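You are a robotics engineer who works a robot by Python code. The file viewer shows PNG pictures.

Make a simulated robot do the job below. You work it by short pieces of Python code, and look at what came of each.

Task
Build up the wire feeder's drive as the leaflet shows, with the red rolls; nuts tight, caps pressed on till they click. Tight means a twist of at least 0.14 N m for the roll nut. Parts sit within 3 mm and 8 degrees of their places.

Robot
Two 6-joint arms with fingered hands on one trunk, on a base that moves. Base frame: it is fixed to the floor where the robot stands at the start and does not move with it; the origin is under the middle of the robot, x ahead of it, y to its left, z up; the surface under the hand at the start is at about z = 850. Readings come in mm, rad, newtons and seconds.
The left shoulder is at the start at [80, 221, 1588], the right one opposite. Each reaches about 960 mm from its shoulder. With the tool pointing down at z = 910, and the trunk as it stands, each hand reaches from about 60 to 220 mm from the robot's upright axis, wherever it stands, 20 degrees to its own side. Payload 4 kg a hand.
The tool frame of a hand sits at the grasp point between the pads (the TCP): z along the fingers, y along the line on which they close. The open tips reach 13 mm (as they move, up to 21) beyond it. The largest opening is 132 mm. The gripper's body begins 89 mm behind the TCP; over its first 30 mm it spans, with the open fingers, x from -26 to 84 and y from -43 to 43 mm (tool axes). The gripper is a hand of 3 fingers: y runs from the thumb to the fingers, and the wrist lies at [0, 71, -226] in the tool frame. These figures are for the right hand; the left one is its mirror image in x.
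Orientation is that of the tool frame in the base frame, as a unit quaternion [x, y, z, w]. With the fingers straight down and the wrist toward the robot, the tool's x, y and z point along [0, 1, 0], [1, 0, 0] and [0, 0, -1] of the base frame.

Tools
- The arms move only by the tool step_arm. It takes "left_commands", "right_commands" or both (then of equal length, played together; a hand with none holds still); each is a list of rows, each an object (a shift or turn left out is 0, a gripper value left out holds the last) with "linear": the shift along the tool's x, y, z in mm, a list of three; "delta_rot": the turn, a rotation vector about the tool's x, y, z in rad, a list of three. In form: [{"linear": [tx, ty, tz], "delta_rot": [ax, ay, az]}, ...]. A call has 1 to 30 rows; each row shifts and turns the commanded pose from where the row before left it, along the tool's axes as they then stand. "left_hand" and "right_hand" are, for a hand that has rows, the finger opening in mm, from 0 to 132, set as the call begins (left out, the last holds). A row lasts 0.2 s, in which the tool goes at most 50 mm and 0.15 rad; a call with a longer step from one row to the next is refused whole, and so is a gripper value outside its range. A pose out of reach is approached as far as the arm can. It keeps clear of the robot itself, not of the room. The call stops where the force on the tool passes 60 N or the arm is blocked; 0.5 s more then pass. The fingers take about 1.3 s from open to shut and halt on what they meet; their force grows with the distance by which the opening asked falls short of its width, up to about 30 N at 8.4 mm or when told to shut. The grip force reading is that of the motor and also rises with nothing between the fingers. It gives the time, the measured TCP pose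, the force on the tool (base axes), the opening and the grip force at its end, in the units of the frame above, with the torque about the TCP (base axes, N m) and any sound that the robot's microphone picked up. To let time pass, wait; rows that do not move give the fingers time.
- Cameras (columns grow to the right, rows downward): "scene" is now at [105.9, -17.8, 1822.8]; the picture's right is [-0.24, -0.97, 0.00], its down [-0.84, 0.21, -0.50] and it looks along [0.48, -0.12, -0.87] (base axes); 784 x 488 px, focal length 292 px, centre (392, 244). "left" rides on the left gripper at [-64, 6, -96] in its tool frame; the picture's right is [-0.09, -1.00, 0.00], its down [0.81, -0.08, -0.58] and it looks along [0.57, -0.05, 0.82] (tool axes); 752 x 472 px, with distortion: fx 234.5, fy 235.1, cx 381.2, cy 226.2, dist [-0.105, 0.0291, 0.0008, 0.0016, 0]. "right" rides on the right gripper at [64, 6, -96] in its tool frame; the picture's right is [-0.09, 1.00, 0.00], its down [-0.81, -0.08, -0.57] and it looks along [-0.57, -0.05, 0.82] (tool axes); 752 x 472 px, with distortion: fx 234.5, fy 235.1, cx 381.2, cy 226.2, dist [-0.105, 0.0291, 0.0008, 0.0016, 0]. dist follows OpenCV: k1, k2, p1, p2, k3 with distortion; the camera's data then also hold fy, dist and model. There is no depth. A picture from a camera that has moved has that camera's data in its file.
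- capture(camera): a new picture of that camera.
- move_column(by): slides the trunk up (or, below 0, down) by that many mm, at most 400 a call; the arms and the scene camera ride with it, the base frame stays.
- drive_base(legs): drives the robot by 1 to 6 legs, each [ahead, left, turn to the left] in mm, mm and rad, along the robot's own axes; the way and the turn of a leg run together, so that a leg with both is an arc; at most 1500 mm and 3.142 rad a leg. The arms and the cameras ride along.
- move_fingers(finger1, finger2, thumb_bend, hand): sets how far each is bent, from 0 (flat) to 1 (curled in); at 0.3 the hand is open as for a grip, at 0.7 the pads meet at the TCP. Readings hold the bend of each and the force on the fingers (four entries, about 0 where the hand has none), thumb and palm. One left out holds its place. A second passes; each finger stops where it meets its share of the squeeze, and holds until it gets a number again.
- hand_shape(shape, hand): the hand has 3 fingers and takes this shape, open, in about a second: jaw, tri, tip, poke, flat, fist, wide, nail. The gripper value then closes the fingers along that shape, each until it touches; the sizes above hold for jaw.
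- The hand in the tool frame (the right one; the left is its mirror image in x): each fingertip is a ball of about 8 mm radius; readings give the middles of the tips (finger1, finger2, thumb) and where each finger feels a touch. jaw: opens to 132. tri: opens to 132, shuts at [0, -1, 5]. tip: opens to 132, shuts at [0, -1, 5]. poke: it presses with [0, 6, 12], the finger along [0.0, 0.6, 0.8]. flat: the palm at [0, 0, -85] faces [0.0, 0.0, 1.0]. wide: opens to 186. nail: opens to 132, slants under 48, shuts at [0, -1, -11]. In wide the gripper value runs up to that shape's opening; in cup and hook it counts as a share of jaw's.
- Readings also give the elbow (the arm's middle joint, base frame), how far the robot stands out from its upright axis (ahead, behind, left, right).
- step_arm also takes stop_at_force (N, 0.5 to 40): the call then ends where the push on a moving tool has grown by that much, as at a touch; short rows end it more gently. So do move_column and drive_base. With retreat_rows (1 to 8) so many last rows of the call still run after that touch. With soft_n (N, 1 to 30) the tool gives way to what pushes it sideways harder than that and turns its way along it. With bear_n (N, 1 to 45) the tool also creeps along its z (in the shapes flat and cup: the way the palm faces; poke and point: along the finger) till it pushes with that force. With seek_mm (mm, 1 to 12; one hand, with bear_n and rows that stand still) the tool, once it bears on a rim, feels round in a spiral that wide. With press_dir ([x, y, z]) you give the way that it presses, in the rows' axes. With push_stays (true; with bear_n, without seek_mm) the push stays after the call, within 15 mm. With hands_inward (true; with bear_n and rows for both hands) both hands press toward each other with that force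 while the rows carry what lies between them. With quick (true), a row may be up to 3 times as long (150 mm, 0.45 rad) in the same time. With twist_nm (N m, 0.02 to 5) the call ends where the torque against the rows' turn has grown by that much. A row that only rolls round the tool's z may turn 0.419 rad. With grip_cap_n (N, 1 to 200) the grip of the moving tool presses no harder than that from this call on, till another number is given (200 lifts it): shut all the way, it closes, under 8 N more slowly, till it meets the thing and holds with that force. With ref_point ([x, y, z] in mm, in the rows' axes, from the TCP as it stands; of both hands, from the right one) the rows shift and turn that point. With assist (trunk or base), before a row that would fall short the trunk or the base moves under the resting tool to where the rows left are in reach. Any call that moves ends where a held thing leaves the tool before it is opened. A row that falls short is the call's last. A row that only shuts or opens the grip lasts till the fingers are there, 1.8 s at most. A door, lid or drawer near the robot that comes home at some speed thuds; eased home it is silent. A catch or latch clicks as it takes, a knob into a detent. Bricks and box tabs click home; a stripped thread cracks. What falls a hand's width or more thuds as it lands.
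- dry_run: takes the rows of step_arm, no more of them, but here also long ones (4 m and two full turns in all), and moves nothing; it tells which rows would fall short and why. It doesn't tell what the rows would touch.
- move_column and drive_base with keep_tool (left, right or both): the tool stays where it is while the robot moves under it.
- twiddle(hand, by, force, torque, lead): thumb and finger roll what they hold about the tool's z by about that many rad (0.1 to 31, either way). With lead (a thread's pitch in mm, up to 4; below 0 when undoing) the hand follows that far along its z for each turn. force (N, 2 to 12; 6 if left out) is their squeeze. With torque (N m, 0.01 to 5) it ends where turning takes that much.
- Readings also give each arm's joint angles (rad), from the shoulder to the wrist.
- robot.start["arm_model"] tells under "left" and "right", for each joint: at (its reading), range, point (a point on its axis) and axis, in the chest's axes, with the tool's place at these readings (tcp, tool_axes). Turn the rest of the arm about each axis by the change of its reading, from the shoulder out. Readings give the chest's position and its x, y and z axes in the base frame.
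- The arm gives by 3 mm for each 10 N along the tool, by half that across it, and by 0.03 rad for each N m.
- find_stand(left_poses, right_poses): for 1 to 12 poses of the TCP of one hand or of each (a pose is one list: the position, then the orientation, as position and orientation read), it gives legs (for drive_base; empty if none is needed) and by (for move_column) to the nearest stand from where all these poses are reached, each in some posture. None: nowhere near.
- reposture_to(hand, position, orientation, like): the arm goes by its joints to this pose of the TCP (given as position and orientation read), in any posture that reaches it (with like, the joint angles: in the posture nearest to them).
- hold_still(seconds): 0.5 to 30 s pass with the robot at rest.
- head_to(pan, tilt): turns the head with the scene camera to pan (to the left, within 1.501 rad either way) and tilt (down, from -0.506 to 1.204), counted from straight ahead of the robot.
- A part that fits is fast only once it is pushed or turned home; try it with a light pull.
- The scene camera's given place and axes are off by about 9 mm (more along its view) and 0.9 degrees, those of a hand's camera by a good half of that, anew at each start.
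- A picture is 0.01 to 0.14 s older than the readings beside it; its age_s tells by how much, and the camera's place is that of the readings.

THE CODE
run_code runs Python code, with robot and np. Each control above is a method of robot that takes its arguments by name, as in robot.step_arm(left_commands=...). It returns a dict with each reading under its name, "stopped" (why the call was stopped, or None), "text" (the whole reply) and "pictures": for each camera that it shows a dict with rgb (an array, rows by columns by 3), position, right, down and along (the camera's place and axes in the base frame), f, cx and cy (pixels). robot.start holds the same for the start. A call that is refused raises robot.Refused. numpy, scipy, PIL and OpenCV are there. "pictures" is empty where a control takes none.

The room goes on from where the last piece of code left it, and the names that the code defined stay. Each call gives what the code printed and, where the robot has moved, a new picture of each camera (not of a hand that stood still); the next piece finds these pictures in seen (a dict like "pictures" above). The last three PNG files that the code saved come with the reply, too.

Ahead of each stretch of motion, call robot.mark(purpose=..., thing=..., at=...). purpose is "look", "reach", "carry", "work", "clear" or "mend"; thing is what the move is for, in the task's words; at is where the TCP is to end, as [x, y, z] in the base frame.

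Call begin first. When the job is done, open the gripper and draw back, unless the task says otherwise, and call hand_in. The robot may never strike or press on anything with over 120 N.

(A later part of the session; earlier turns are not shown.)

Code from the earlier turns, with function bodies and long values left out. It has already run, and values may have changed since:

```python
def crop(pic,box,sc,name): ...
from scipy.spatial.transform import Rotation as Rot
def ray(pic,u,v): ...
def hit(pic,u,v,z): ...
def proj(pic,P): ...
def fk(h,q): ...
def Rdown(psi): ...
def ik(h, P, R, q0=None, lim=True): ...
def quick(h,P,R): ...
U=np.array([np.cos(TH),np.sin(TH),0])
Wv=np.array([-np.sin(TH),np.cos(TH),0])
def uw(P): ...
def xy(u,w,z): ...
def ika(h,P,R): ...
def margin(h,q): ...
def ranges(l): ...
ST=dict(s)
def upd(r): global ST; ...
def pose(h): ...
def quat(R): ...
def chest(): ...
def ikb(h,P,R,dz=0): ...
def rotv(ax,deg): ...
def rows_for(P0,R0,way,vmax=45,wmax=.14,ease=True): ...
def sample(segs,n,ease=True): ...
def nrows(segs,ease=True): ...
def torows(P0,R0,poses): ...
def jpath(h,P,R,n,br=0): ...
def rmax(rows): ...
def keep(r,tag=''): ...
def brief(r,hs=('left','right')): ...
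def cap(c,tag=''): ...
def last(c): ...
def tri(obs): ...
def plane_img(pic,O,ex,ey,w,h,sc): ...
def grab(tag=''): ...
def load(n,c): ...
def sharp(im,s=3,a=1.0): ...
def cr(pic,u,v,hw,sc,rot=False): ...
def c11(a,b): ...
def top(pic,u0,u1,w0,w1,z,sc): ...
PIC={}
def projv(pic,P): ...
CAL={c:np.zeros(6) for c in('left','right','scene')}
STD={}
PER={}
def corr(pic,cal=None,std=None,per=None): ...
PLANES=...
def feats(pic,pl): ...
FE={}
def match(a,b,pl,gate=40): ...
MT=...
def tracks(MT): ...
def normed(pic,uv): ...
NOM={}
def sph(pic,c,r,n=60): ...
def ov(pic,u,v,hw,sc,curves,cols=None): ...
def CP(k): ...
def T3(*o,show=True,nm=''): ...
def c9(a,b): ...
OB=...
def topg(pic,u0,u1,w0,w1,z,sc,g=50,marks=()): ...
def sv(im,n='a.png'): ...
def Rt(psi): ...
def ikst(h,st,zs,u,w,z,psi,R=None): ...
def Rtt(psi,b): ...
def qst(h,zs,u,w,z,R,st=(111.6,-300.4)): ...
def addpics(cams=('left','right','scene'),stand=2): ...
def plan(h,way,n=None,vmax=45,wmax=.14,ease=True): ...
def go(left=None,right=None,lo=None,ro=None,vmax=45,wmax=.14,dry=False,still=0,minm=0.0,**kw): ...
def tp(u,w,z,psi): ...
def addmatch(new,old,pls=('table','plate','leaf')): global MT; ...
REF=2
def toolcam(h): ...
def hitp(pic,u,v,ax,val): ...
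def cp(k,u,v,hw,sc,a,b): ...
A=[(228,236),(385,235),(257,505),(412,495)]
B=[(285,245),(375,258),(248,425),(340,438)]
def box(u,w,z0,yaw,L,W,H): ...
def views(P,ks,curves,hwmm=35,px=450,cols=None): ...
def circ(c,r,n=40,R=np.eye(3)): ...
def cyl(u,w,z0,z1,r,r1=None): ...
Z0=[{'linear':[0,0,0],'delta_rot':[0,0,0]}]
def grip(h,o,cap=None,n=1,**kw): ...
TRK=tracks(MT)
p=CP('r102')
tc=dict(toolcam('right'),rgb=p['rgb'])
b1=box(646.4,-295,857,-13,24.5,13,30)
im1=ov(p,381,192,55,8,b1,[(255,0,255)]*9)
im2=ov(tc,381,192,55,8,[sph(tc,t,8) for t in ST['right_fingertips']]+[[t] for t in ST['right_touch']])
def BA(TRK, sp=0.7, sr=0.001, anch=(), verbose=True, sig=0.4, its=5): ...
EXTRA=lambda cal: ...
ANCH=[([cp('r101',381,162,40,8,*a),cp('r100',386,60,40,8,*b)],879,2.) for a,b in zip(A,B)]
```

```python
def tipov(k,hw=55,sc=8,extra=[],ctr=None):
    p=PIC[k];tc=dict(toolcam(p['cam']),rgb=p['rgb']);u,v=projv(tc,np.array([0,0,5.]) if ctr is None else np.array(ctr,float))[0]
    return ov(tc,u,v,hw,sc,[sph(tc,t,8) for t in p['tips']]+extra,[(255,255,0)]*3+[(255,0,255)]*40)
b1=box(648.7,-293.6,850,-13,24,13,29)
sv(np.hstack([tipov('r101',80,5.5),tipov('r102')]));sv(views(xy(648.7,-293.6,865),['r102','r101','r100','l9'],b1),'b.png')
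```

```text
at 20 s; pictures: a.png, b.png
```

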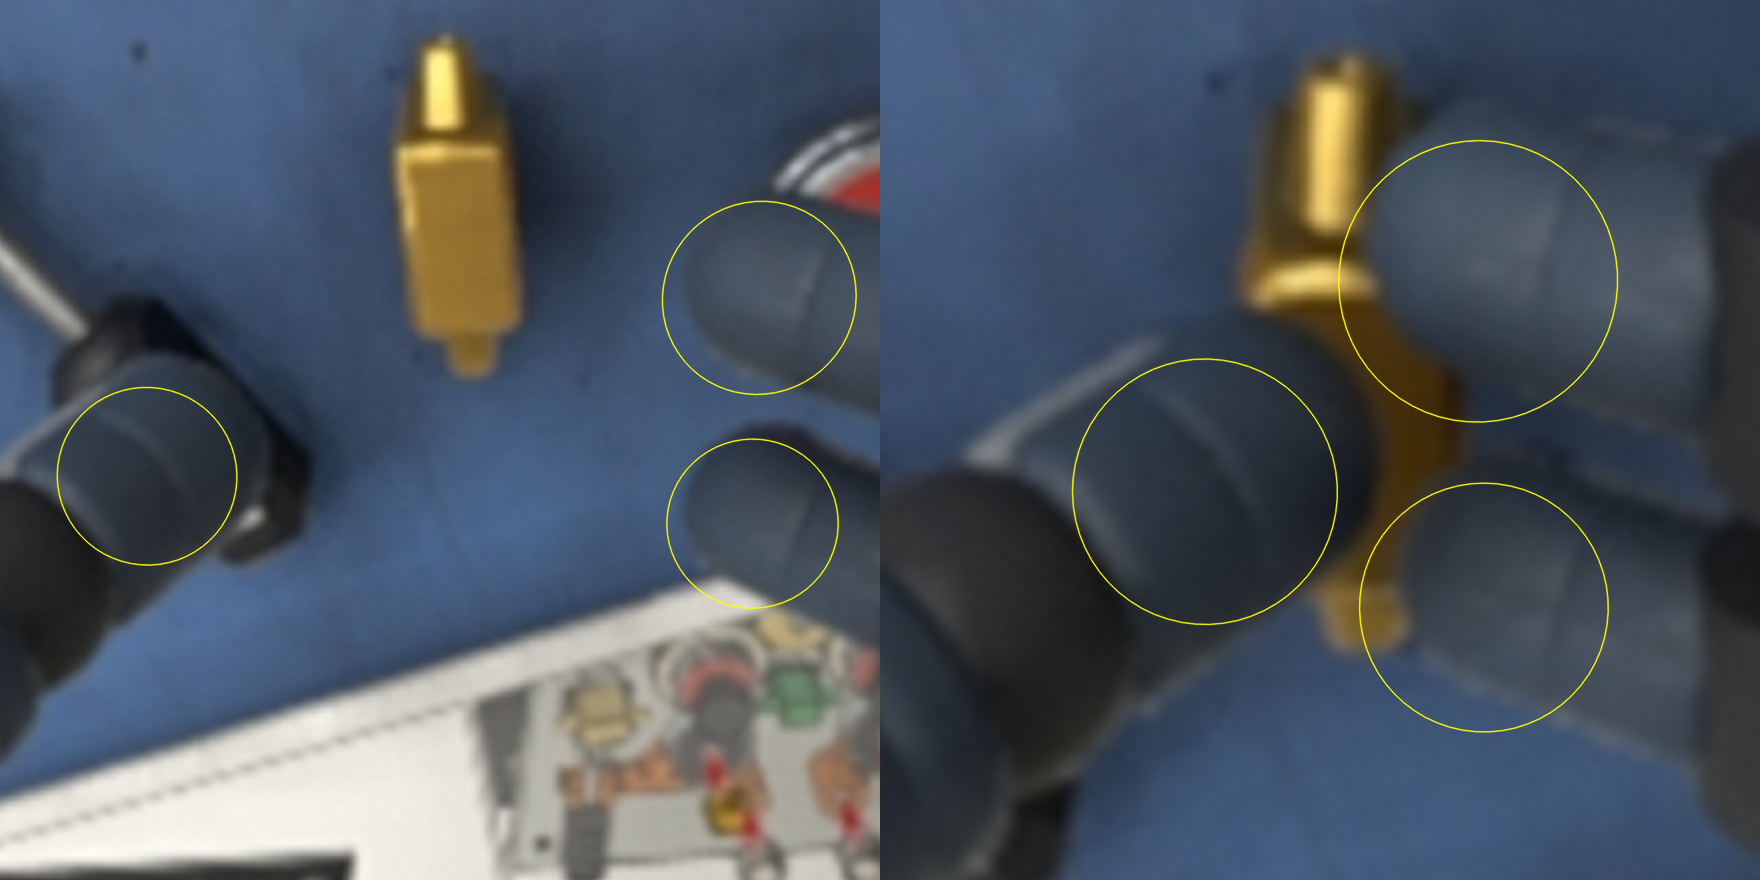

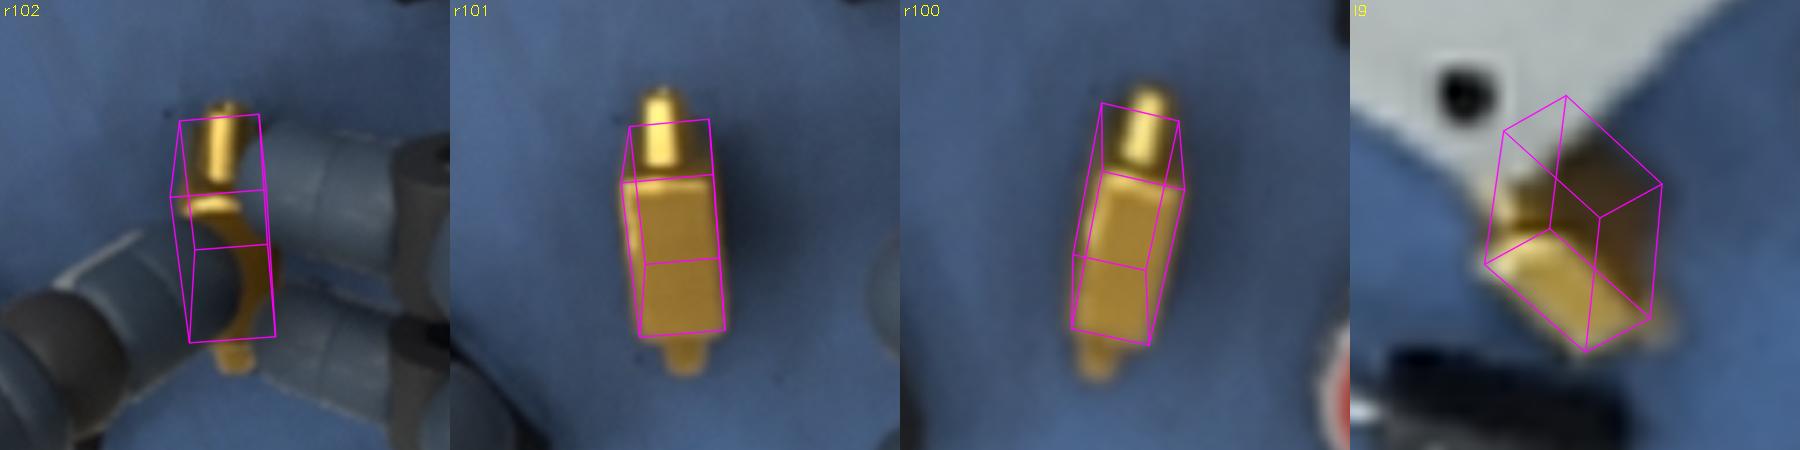

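```python
TIPC={'right':projv(toolcam('right'),np.array([0,0,5.]))[0]+[5,-4]}
def toolcam(h,cal=None):
    sg=1 if h=='right' else -1
    al=np.array([-.5725*sg,-.054,.818]);rt=np.array([-.092,.9957*sg,0]);al/=np.linalg.norm(al);rt-=al*(al@rt);rt/=np.linalg.norm(rt)
    return corr(dict(NOM[h],position=np.array([64.*sg,6,-96]),right=rt,down=np.cross(al,rt),along=al),cal=cal,std=np.zeros(3))
EXTRA=lambda cal:np.concatenate([(projv(toolcam(h,cal[h]),np.array([0,0,5.]))[0]-v)/.8 for h,v in TIPC.items()])
X=BA(TRK,anch=ANCH,verbose=['r101','r102'])
c=uw(X[-4:].mean(0));print(c)
robot.mark(purpose='mend',thing='brass wire guide',at=xy(c[0],c[1],878).tolist())
r=grip('right',28)
r=go(right=[tp(c[0],c[1],878,77.5)],vmax=6)
```

```text
median px 0.10706476577198917 2798 anch [array([ 636.07, -299.66,  881.7 ]), array([ 641.07, -287.85,  877.74]), array([ 660.03, -305.59,  880.38]), array([ 662.37, -292.13,  882.11])]
left [ 1.65 -4.82 12.17] [ 0.66  0.42 -0.09] +- [1.61 1.16 1.45] [0.1  0.13 0.15] | in tool [-61.11   4.06 -83.28]
right [-0.6   5.58  3.42] [-0.75  0.02 -0.17] +- [0.45 0.42 1.26] [0.11 0.13 0.13] | in tool [ 57.55   4.8  -96.41]
scene [-2.55 -0.05 -2.28] [-0.89  0.67  0.21] +- [1.91 1.88 2.04] [0.11 0.12 0.15] | in tool 
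r101 [0.79 0.32 0.17] [-0.   -0.03 -0.06] 209 0.12
r102 [ 0.38 -0.03 -0.14] [ 0.01 -0.    0.06] 163 0.1
[ 649.89 -296.31  880.48]
stopped: None | t 21.5 | chest [75.0, -157.1, 1497.8]
right [ 695.9 -144.3  888.2] uw [ 646.64 -294.89  888.2 ] psi 90.1 tilt 0.4 F [0.4, 0.6, 0.2] T [0.01, 0.04, -0.01] open 28.4 grip 0.0
  > right joints allow a turn about the tool's z of: [4.189, -1.745]
  tips [[12.3, 21.1, 4.6], [-12.4, 22.4, 5.0], [-0.5, -24.2, 4.5]] ff [0.0, 0.1, 0.0, 0.1, 0.0, 0.1] []
stopped: None | t 22.5 | chest [74.9, -157.0, 1497.9]
right [ 698.3 -145.3  875.7] uw [ 648.76 -296.4   875.7 ] psi 90.7 tilt 0.3 F [0.7, -0.7, 1.1] T [0.01, -0.02, -0.01] open 28.0 grip 0.1
  > right joints allow a turn about the tool's z of: [0.698, -1.745]
at 22 s; pictures: scene, right
```

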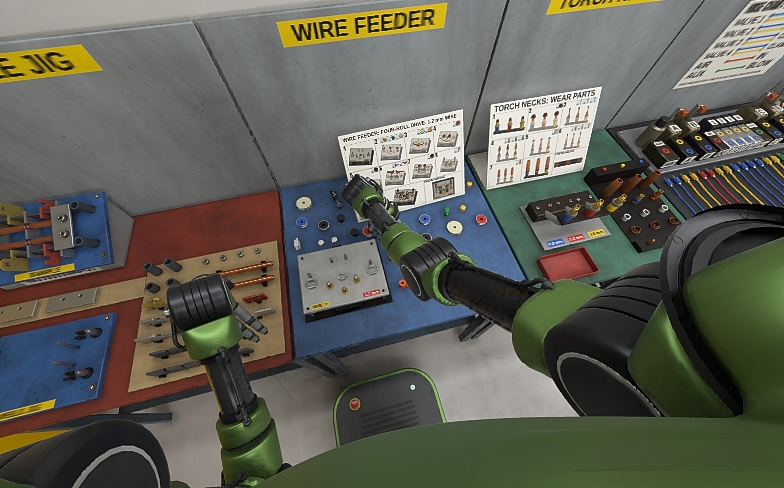

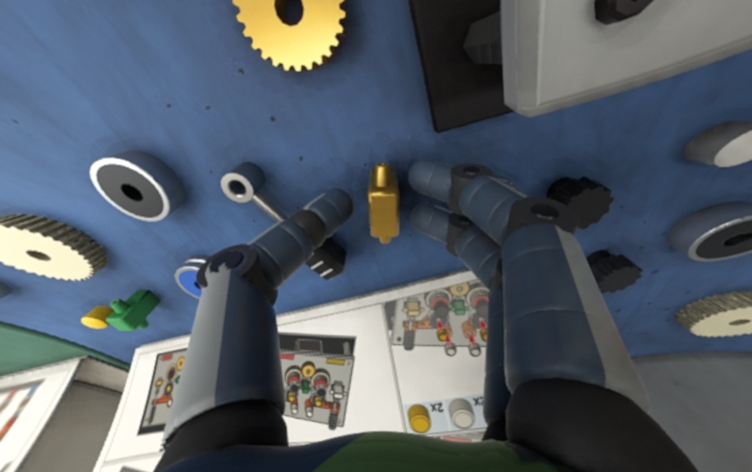

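```python
addpics(('right',))
r=grip('right',0,15,n=3)
```

```text
pics ['r103']
stopped: None | t 24.0 | chest [75.1, -157.1, 1497.8]
right [ 697.4 -146.5  874.8] uw [ 647.61 -297.37  874.8 ] psi 90.7 tilt 0.2 F [0.8, -0.9, 0.1] T [0.0, 0.01, -0.02] open 11.7 grip 14.8
  > right joints allow a turn about the tool's z of: [0.698, -1.745]
  tips [[12.1, 12.8, 5.3], [-12.0, 13.4, 5.1], [0.0, -12.6, 3.9]] ff [6.9, 6.7, 0.0, 0.1, 13.9, 0.1] [('right_touch', [[9.2, 8.8, 4.7], [-11.3, 6.7, 3.4], [-0.7, -5.9, 3.2]])]
at 24 s; pictures: scene, right
```

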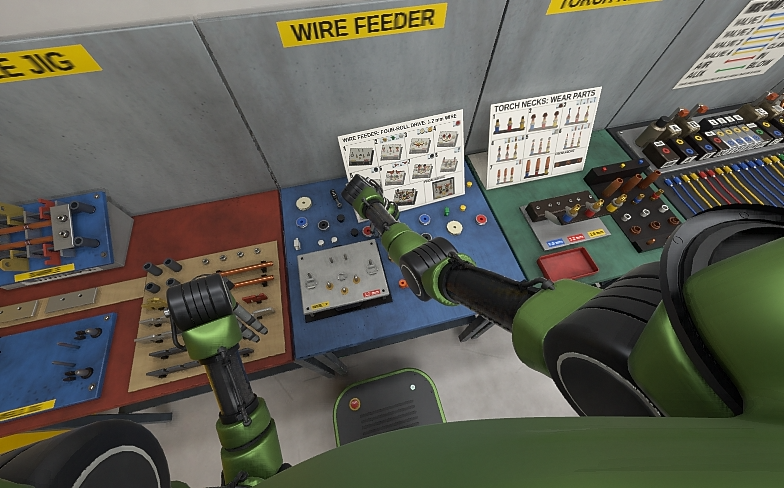

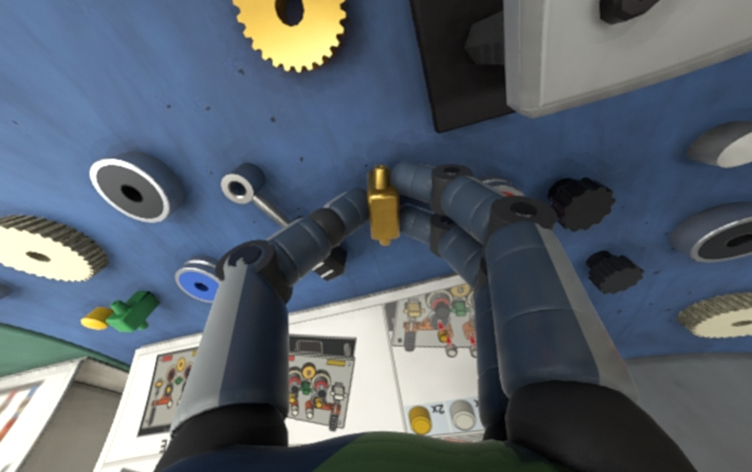

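```python
addpics(('right',))
sv(np.hstack([topg(CP('l11'),410,610,-255,5,919,3.6,20),topg(CP('l100'),410,610,-255,5,919,3.6,20)]),'a.png')
b2=box(683,1,850,-3,24,13,29.5);b3=box(686,-534,850,-18,18,13,29.5)
sv(np.vstack([views(xy(683,1,865),['r100','l100','r7','l9'],b2),views(xy(686,-534,865),['r100','r11','r101','r103'],b3)]),'b.png')
```

```text
pics ['r104']
at 24 s; pictures: a.png, b.png
```

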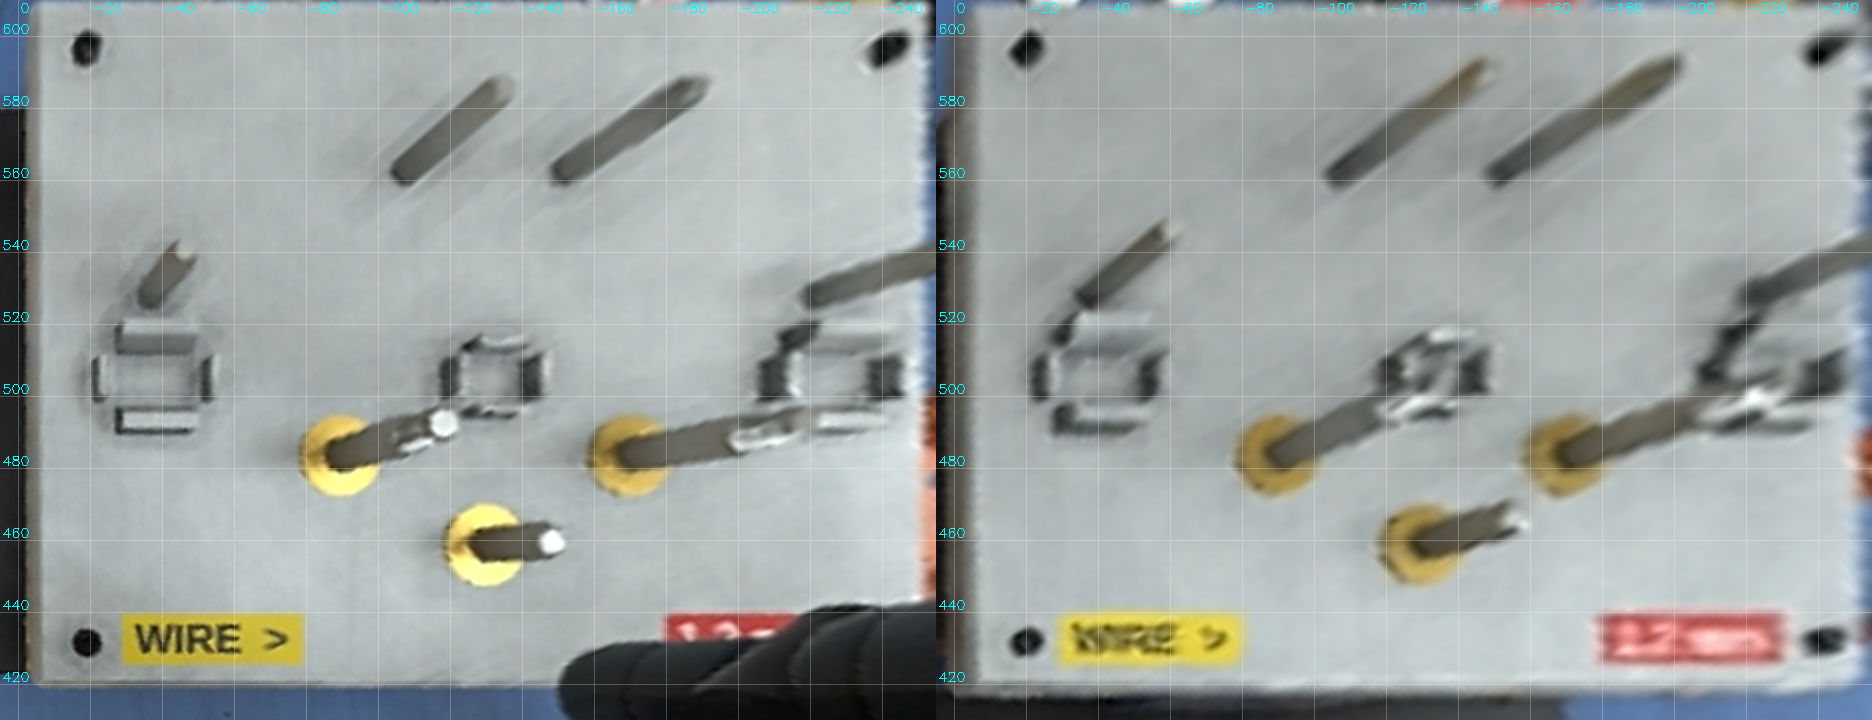

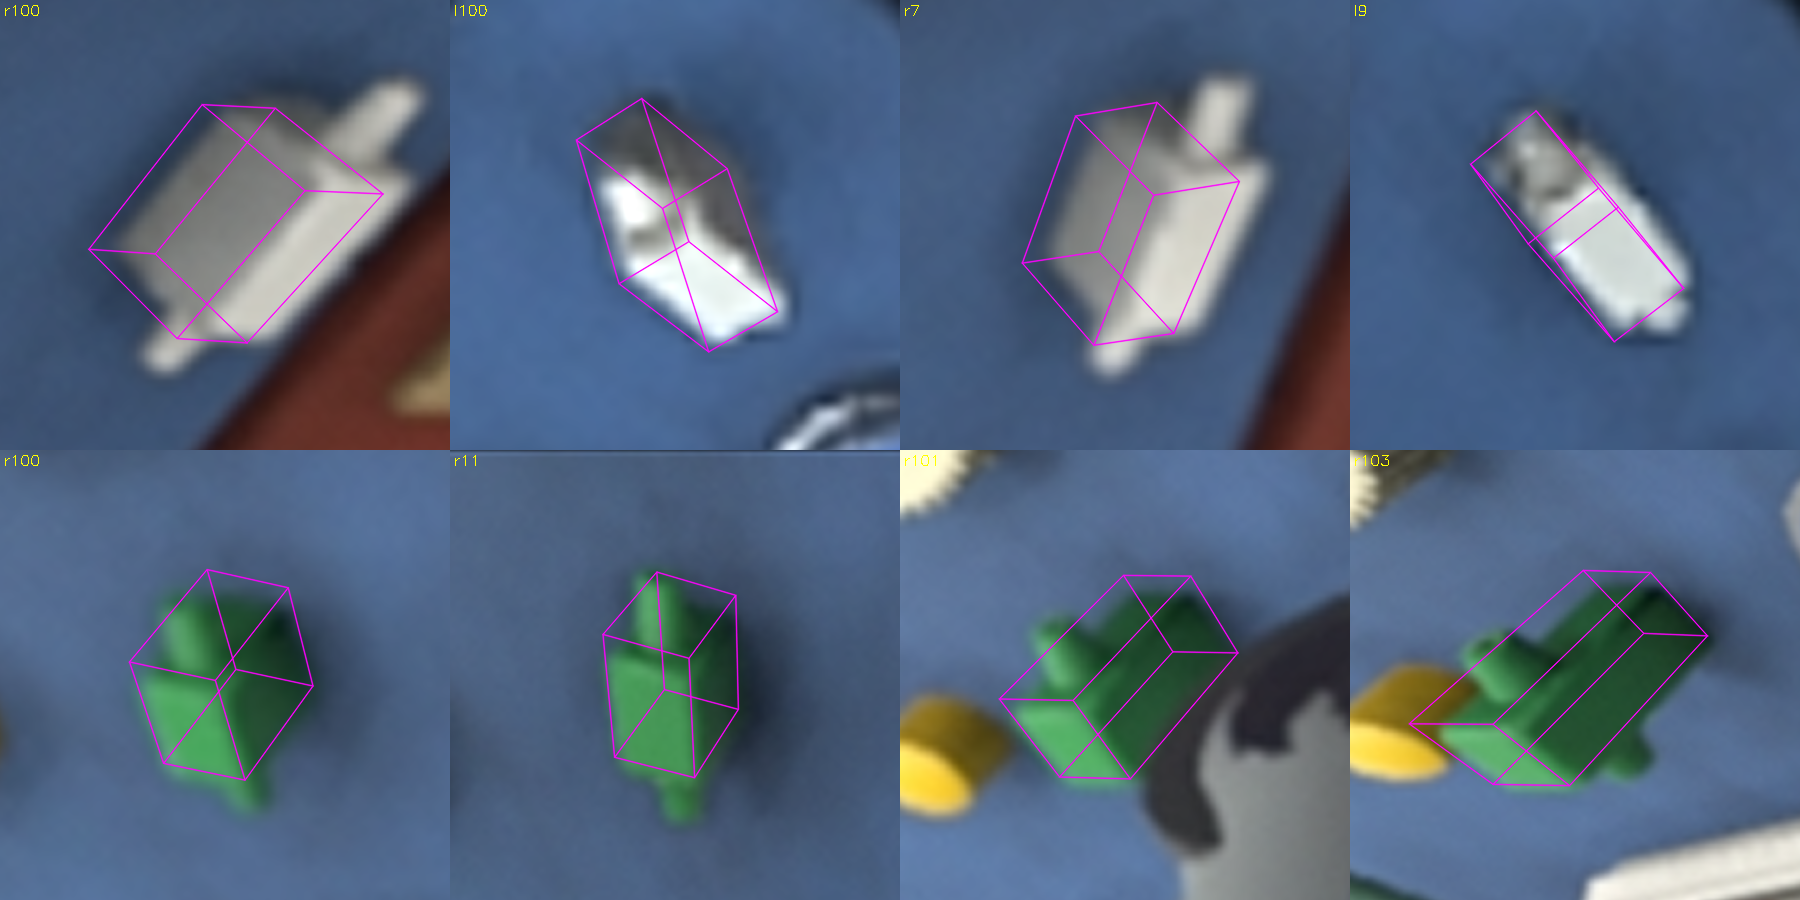

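```python
robot.mark(purpose='carry',thing='brass wire guide',at=xy(504,-222,945).tolist())
r=go(right=[tp(648,-297,925,80),tp(605,-285,985,115),tp(504,-222,985,175),tp(504,-222,975,180)],left=[tp(620,20,1000,258),tp(683.5,4,930,267)],lo=32)
print(r['right_fingertips'],r['left_fingertips'])
```

```text
stopped: None | t 27.5 | chest [76.4, -156.9, 1497.3]
left [667.3 156.  930.5] uw [685.28   4.28 930.5 ] psi -80.5 tilt 0.2 F [-0.1, -0.7, 0.6] T [0.02, 0.02, -0.01] open 31.3 grip 0.1
right [ 541.6 -103.5  975.8] uw [ 505.21 -220.92  975.8 ] psi -167.6 tilt 0.1 F [0.0, -1.1, -1.0] T [-0.01, -0.02, -0.03] open 11.0 grip 15.0
  > left joints allow a turn about the tool's z of: [1.396, -1.047]
  > right joints allow a turn about the tool's z of: [1.222, -0.175]
[[12.1, 12.8, 5.3], [-12.2, 12.7, 4.7], [0.0, -12.6, 3.9]] [[-11.7, 24.5, 4.9], [12.9, 24.1, 5.1], [-0.1, -24.7, 4.6]]
at 28 s; pictures: scene, right, left
```

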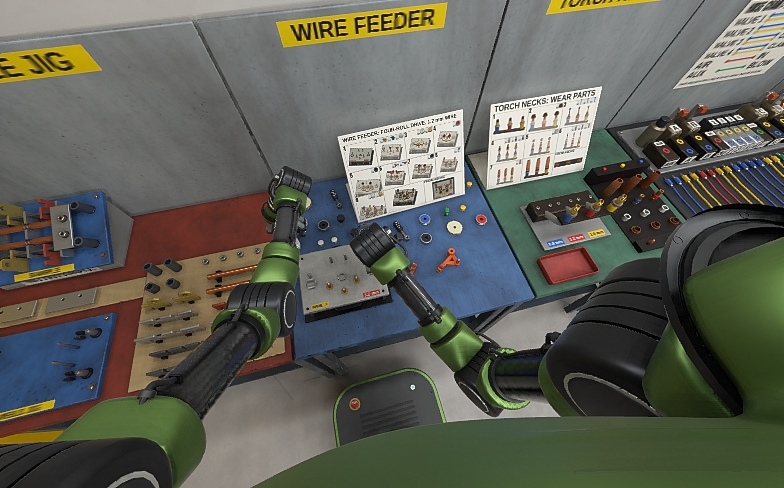

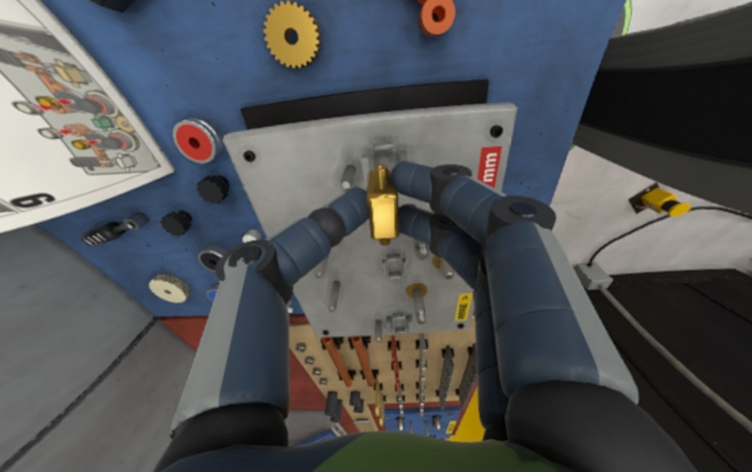

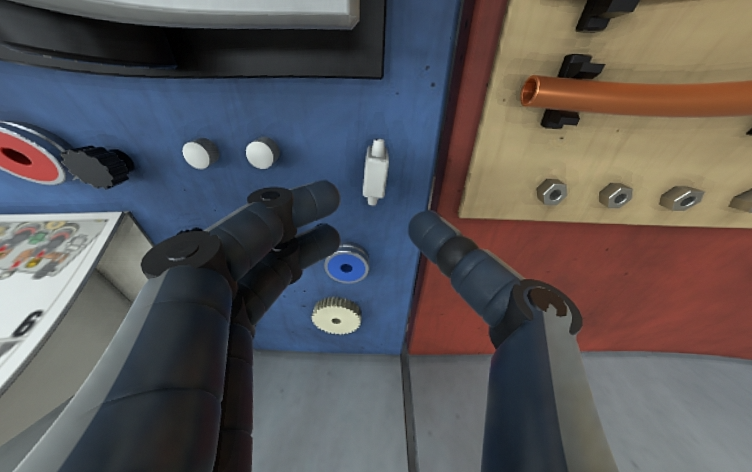

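```python
ks=addpics()
PLANES['plate']=(xy(615,10,919),-Wv,-U,270,210,2.5);PLANES['table']=(xy(960,450,853),-Wv,-U,1500,640,1.2);FE.clear()
n0=len(MT)
addmatch(['r105'],['l9','l11','l100','r7','r100','r101','r102','r11','s0','s105']);addmatch(['l105'],['l9','l11','l100','l7','r7','r100','r101','r11','s105','r105']);addmatch(['r104'],['r101','r102','r100','r11'])
print(len(MT)-n0)
TRK=tracks(MT);X=BA(TRK,anch=ANCH,verbose=['r104','r105','l105','l11','l100'])
sv(np.hstack([tipov('l105',80,5.5),tipov('r105')]))
sv(np.hstack([topg(CP('l11'),410,610,-255,5,919,3.6,20),topg(CP('r105'),410,610,-255,5,919,3.6,20)]),'b.png')
```

```text
pics ['l105', 'r105', 's105']
code11:16: RuntimeWarning: overflow encountered in cast
  return cv2.remap(pic['rgb'],u.astype('f4'),v.astype('f4'),cv2.INTER_CUBIC)
766
median px 0.10674094157946226 3055 anch [array([ 636.2 , -299.19,  881.59]), array([ 641.27, -287.38,  877.55]), array([ 660.17, -305.25,  880.25]), array([ 662.68, -291.8 ,  881.78])]
left [ 4.28 -4.12 11.35] [0.71 0.26 0.12] +- [0.78 0.77 0.92] [0.07 0.08 0.09] | in tool [-61.25   1.44 -84.35]
right [0.07 5.47 2.98] [-0.77 -0.18  0.  ] +- [0.35 0.39 0.81] [0.07 0.08 0.08] | in tool [ 57.83   5.5  -96.71]
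scene [-4.79  0.06 -2.91] [-0.9   0.77  0.46] +- [1.37 1.57 1.33] [0.09 0.08 0.09] | in tool 
r104 [-0.85  0.08  0.01] [ 0.02 -0.13  0.02] 200 0.1
r105 [-0.32 -0.84 -0.07] [-0.    0.02 -0.  ] 147 0.08
l105 [-0.05  0.3   0.82] [-0.01 -0.02  0.01] 96 0.1
l11 [0.18 0.29 0.09] [0.04 0.03 0.04] 395 0.13
l100 [-0.15 -0.03  0.08] [-0.07 -0.05  0.09] 255 0.13
at 28 s; pictures: a.png, b.png
```

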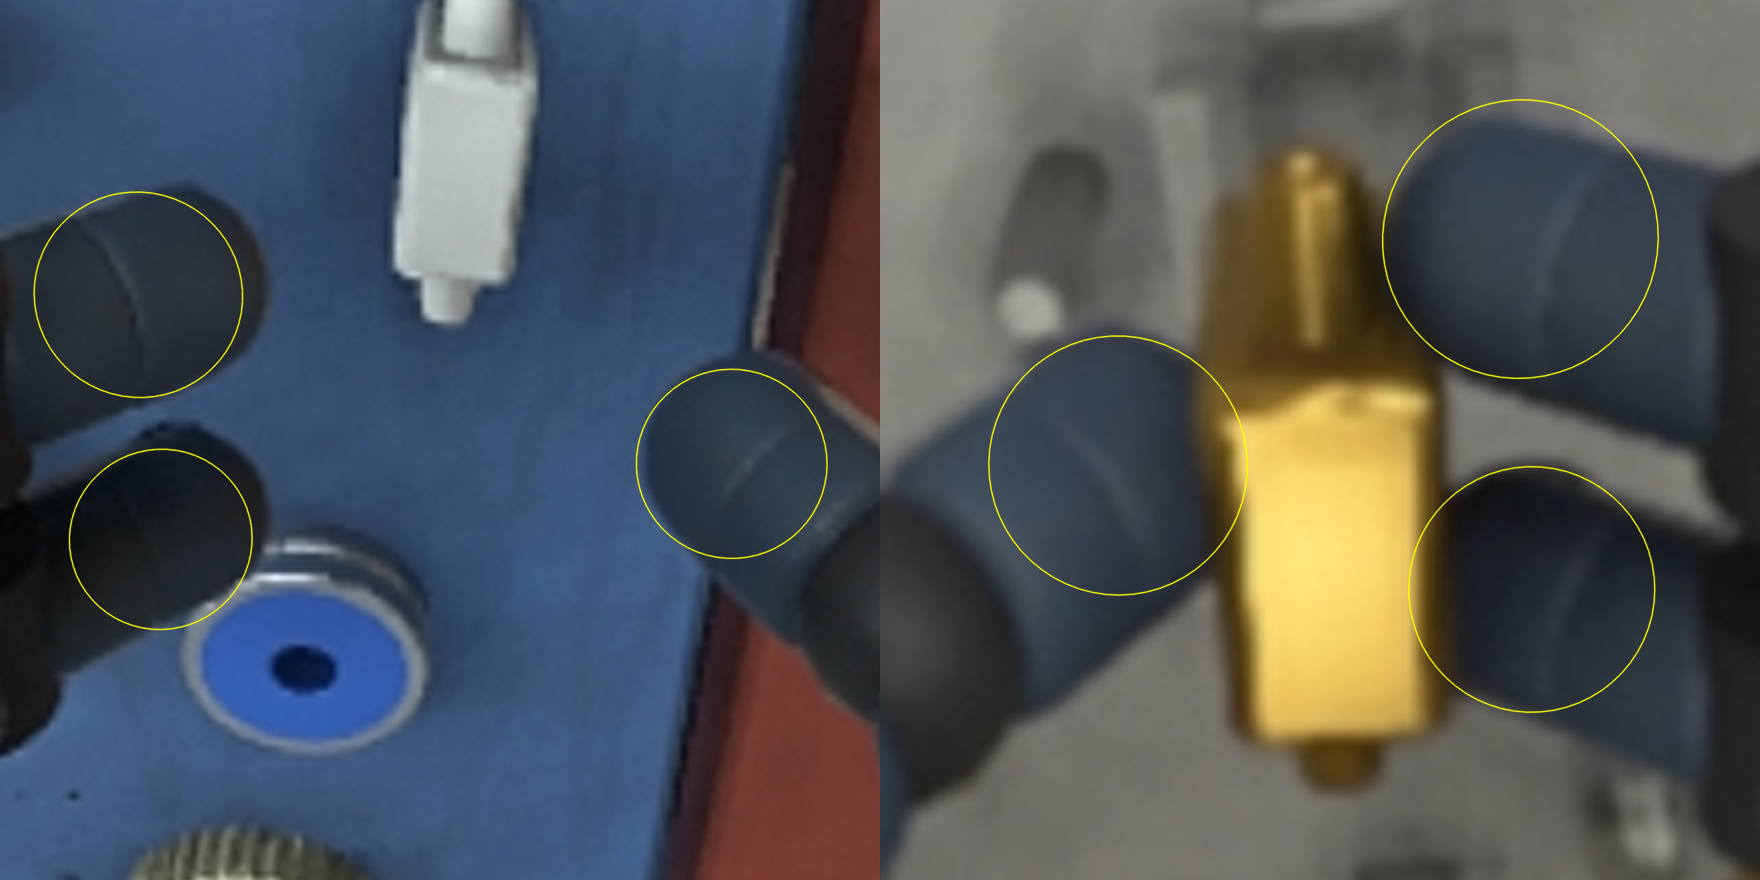

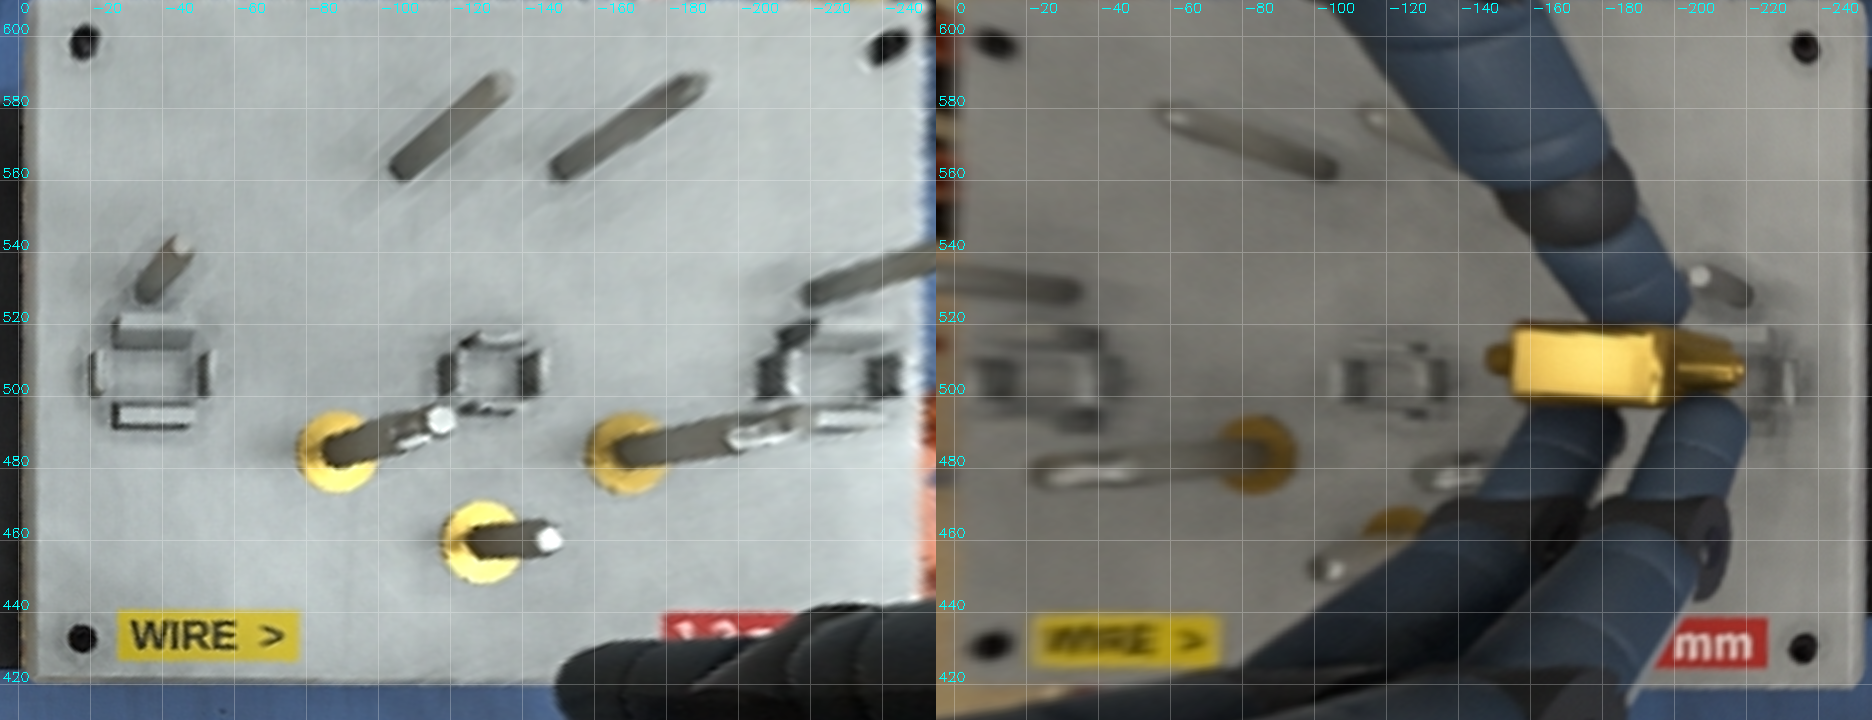

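```python
def rp(k,a,b,u1,w1,z,sc):
    u,v=projv(CP(k),xy(u1-(b+.5)/sc,w1-(a+.5)/sc,z))[0];return (k,u,v)
f1=lambda a,b:rp('l11',a,b,610,5,919,3.6);f2=lambda a,b:rp('r105',a-936,b,610,5,919,3.6)
MAN=dict(lab1=[f1(118,611),f2(1034,617)],lab2=[f1(299,612),f2(1221,617)],lab3=[f1(118,660),f2(1035,667)],lab4=[f1(299,661),f2(1220,668)],
 pivL=[f1(500,82),f2(1172,117)]+OB['pivL'][1:],pivR=[f1(693,82),f2(1376,117)]+OB['pivR'][1:],shaftL=[f1(441,421),f2(1052,473)]+OB['shaftL'][1:],shaftP=[f1(549,540),f2(1328,569)]+OB['shaftP'][1:],
 scrNL=[f1(82,638),f2(991,645)]+OB['scrNL'][1:],scrFL=[f1(84,42),f2(994,44)]+OB['scrFL'][1:],scrFR=[f1(888,45),f2(1805,47)]+OB['scrFR'][1:],scrNR=[f2(1803,648),('l9',*c9(86,634))],
 tpinR=[f2(1701,276),('l11',*c11(297,1050)),('l9',*c9(301,759))],washL=[f1(337,453),f2(1256,455),('l9',*c9(407,436))])
TIPC['left']=projv(toolcam('left'),np.array([0,0,5.]))[0]+[2.7,-2.5]
X=BA(TRK+list(MAN.values())*3,anch=ANCH,verbose=['r105','l105','l11'])
G={k:T3(*o,nm=k) for k,o in MAN.items()}
sv(np.hstack([topg(CP('l11'),440,590,-255,5,921.5,3.6,20),topg(CP('l9'),440,590,-255,5,921.5,3.6,20)]),'a.png')
sv(np.hstack([topg(CP('r105'),470,550,-255,-175,921.5,8,10),topg(CP('l9'),470,550,-255,-175,921.5,8,10),topg(CP('l11'),470,550,-80,0,921.5,8,10)]),'b.png')
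```

```text
median px 0.1081119435947191 3097 anch [array([ 636.16, -299.39,  881.86]), array([ 641.27, -287.57,  877.72]), array([ 660.14, -305.45,  880.6 ]), array([ 662.66, -291.98,  882.08])]
left [ 3.26 -3.   10.85] [0.78 0.29 0.1 ] +- [0.37 0.37 0.86] [0.06 0.07 0.08] | in tool [-60.54   2.4  -85.4 ]
right [-0.15  5.63  2.56] [-0.77 -0.15  0.02] +- [0.32 0.37 0.72] [0.06 0.07 0.07] | in tool [ 57.96   5.29 -97.14]
scene [-3.81 -0.38 -2.67] [-0.92  0.72  0.45] +- [1.22 1.49 1.3 ] [0.09 0.08 0.08] | in tool 
r105 [-0.46 -0.7  -0.03] [-0.01  0.   -0.04] 189 0.1
l105 [-0.72  0.42  0.54] [ 0.01 -0.   -0.01] 96 0.1
l11 [ 0.05  0.43 -0.17] [0.04 0.01 0.05] 434 0.13
lab1 [440.01 -27.83 922.76] [0.02, 0.02]
lab2 [439.72 -77.67 922.02] [0.05, 0.05]
lab3 [426.5  -27.91 922.64] [0.15, 0.15]
lab4 [426.1  -77.65 922.2 ] [0.26, 0.26]
pivL [ 561.43 -105.34  951.35] [0.79, 0.27, 0.84]
pivR [ 561.83 -149.89  950.92] [0.69, 0.26, 0.59]
shaftL [483.69 -88.04 956.84] [0.33, 0.09, 0.31]
shaftP [ 458.53 -128.07  940.7 ] [0.15, 0.04, 0.15]
scrNL [432.66 -17.88 923.74] [0.14, 0.17, 0.29]
scrFL [594.9  -18.06 923.79] [0.31, 0.55, 0.81, 1.19]
scrFR [ 594.61 -237.22  923.33] [0.36, 0.41, 0.77, 1.27]
scrNR [ 432.04 -236.95  923.42] [0.29, 0.29]
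tpinR [ 527.92 -218.42  943.46] [0.31, 0.77, 0.88]
washL [483.78 -88.21 922.57] [0.65, 0.26, 0.55]
at 28 s; pictures: a.png, b.png
```

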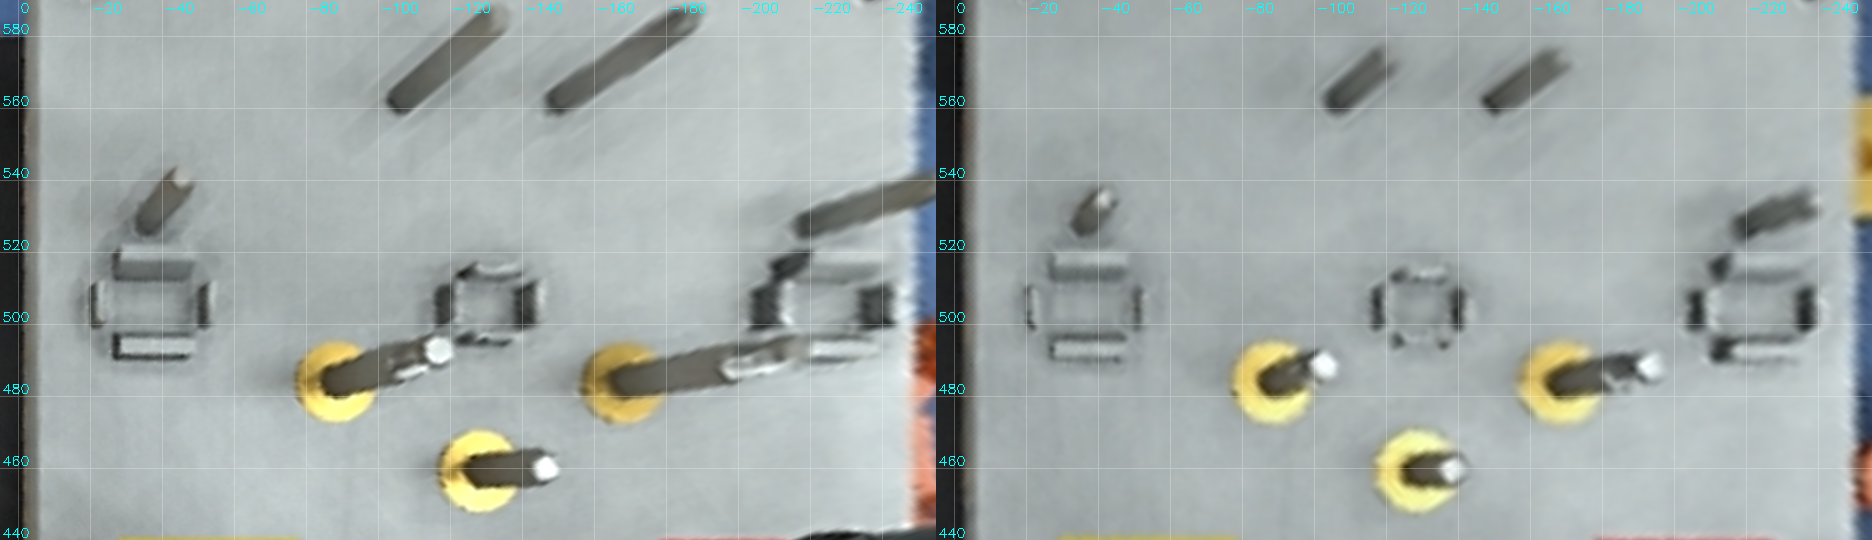

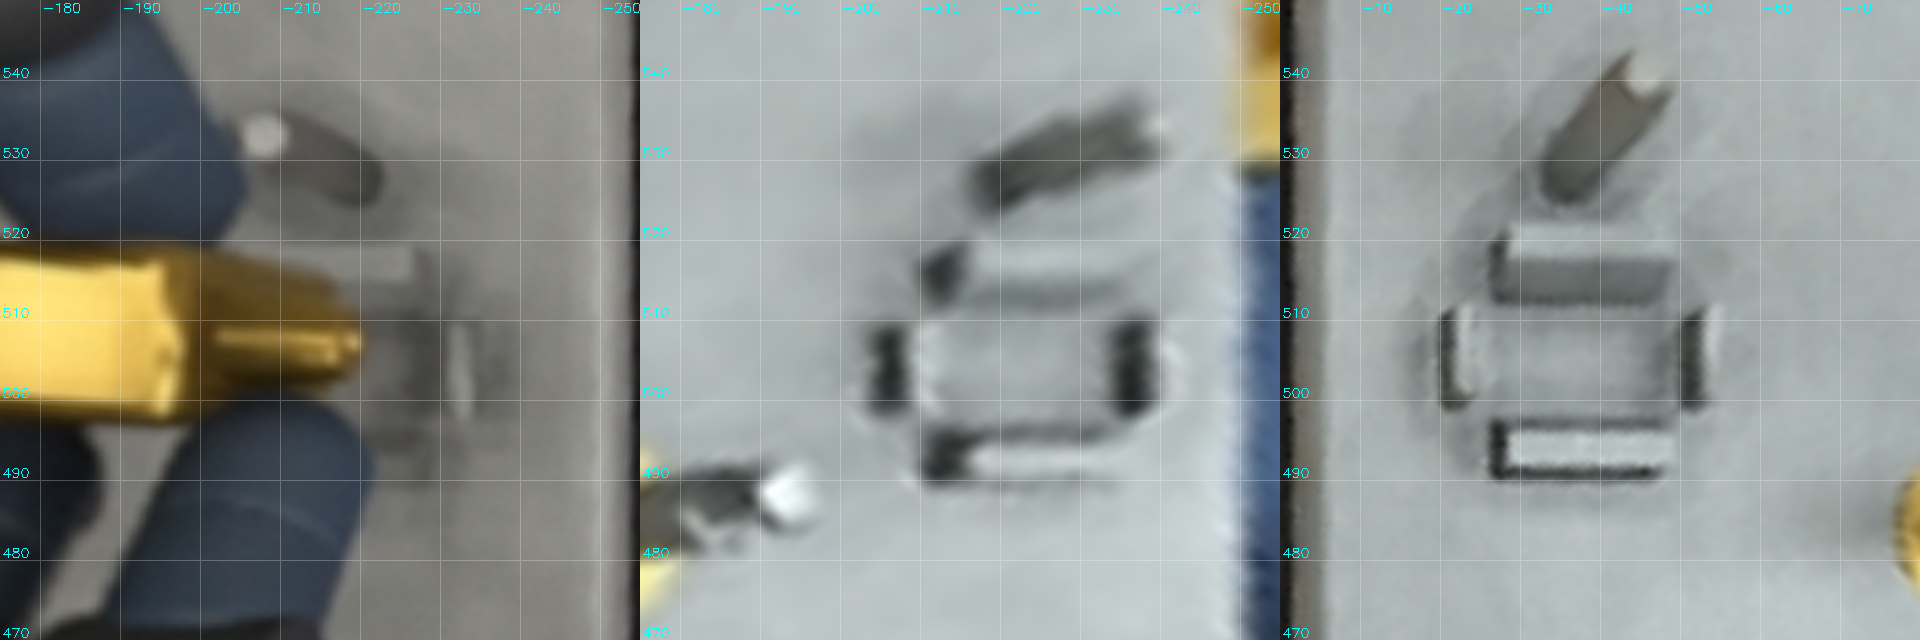

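```python
ZP=922.3;ZT=851.
PL_=dict(sockL=(504.4,-36.2),sockM=(504.2,-127.7),sockR=(504.0,-219.1),tpinL=(528,-36.3),tpinR=(527.8,-218.8),shL=(483.7,-88),shR=(483.5,-167.4),shP=(458.6,-127.8),pivL=(561.5,-105.4),pivR=(561.5,-150))
def toolpose(k):
    """tool pose implied by the adjusted picture"""
    p=CP(k);t=toolcam(p['cam']);A=np.stack([p['right'],p['down'],p['along']],1);B=np.stack([t['right'],t['down'],t['along']],1)
    R=A@B.T;return p['position']-R@t['position'],R
for k in('r103','r104','r105','l105'):
    P,R=toolpose(k);print(k,uw(P),uw(PIC[k]['P']),np.degrees(Rot.from_matrix(R@PIC[k]['R'].T).as_rotvec()))
def tbox(x,y,zt,yaw,L,W,H,tilt=(0,0)):
    R=rotv([0,0,1],yaw)@Rot.from_rotvec(np.radians([*tilt,0])).as_matrix();o=[]
    for h in(H,0):o.append([np.array([x,y,zt])+R@[i*L/2,j*W/2,h] for i,j in[(-1,-1),(-1,1),(1,1),(1,-1),(-1,-1)]])
    return o+[[o[0][i],o[1][i]] for i in range(4)]
sv(np.hstack([tipov('r104',45,10,tbox(0,0,-5,0,24,13,29.5)),tipov('r105',45,10,tbox(0,0,-5,0,24,13,29.5))]))
```

```text
r103 [ 649.25 -295.89  875.15] [ 648.76 -296.4   875.7 ] [ 0.08  0.17 -0.1 ]
r104 [ 648.46 -295.95  874.87] [ 647.61 -297.37  874.8 ] [ 0.09 -0.03 -0.1 ]
r105 [ 505.35 -220.84  976.82] [ 505.21 -220.92  975.8 ] [0.03 0.08 0.02]
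l105 [685.86   4.   931.46] [685.28   4.28 930.5 ] [ 0.01 -0.07  0.03]
at 28 s; pictures: a.png
```

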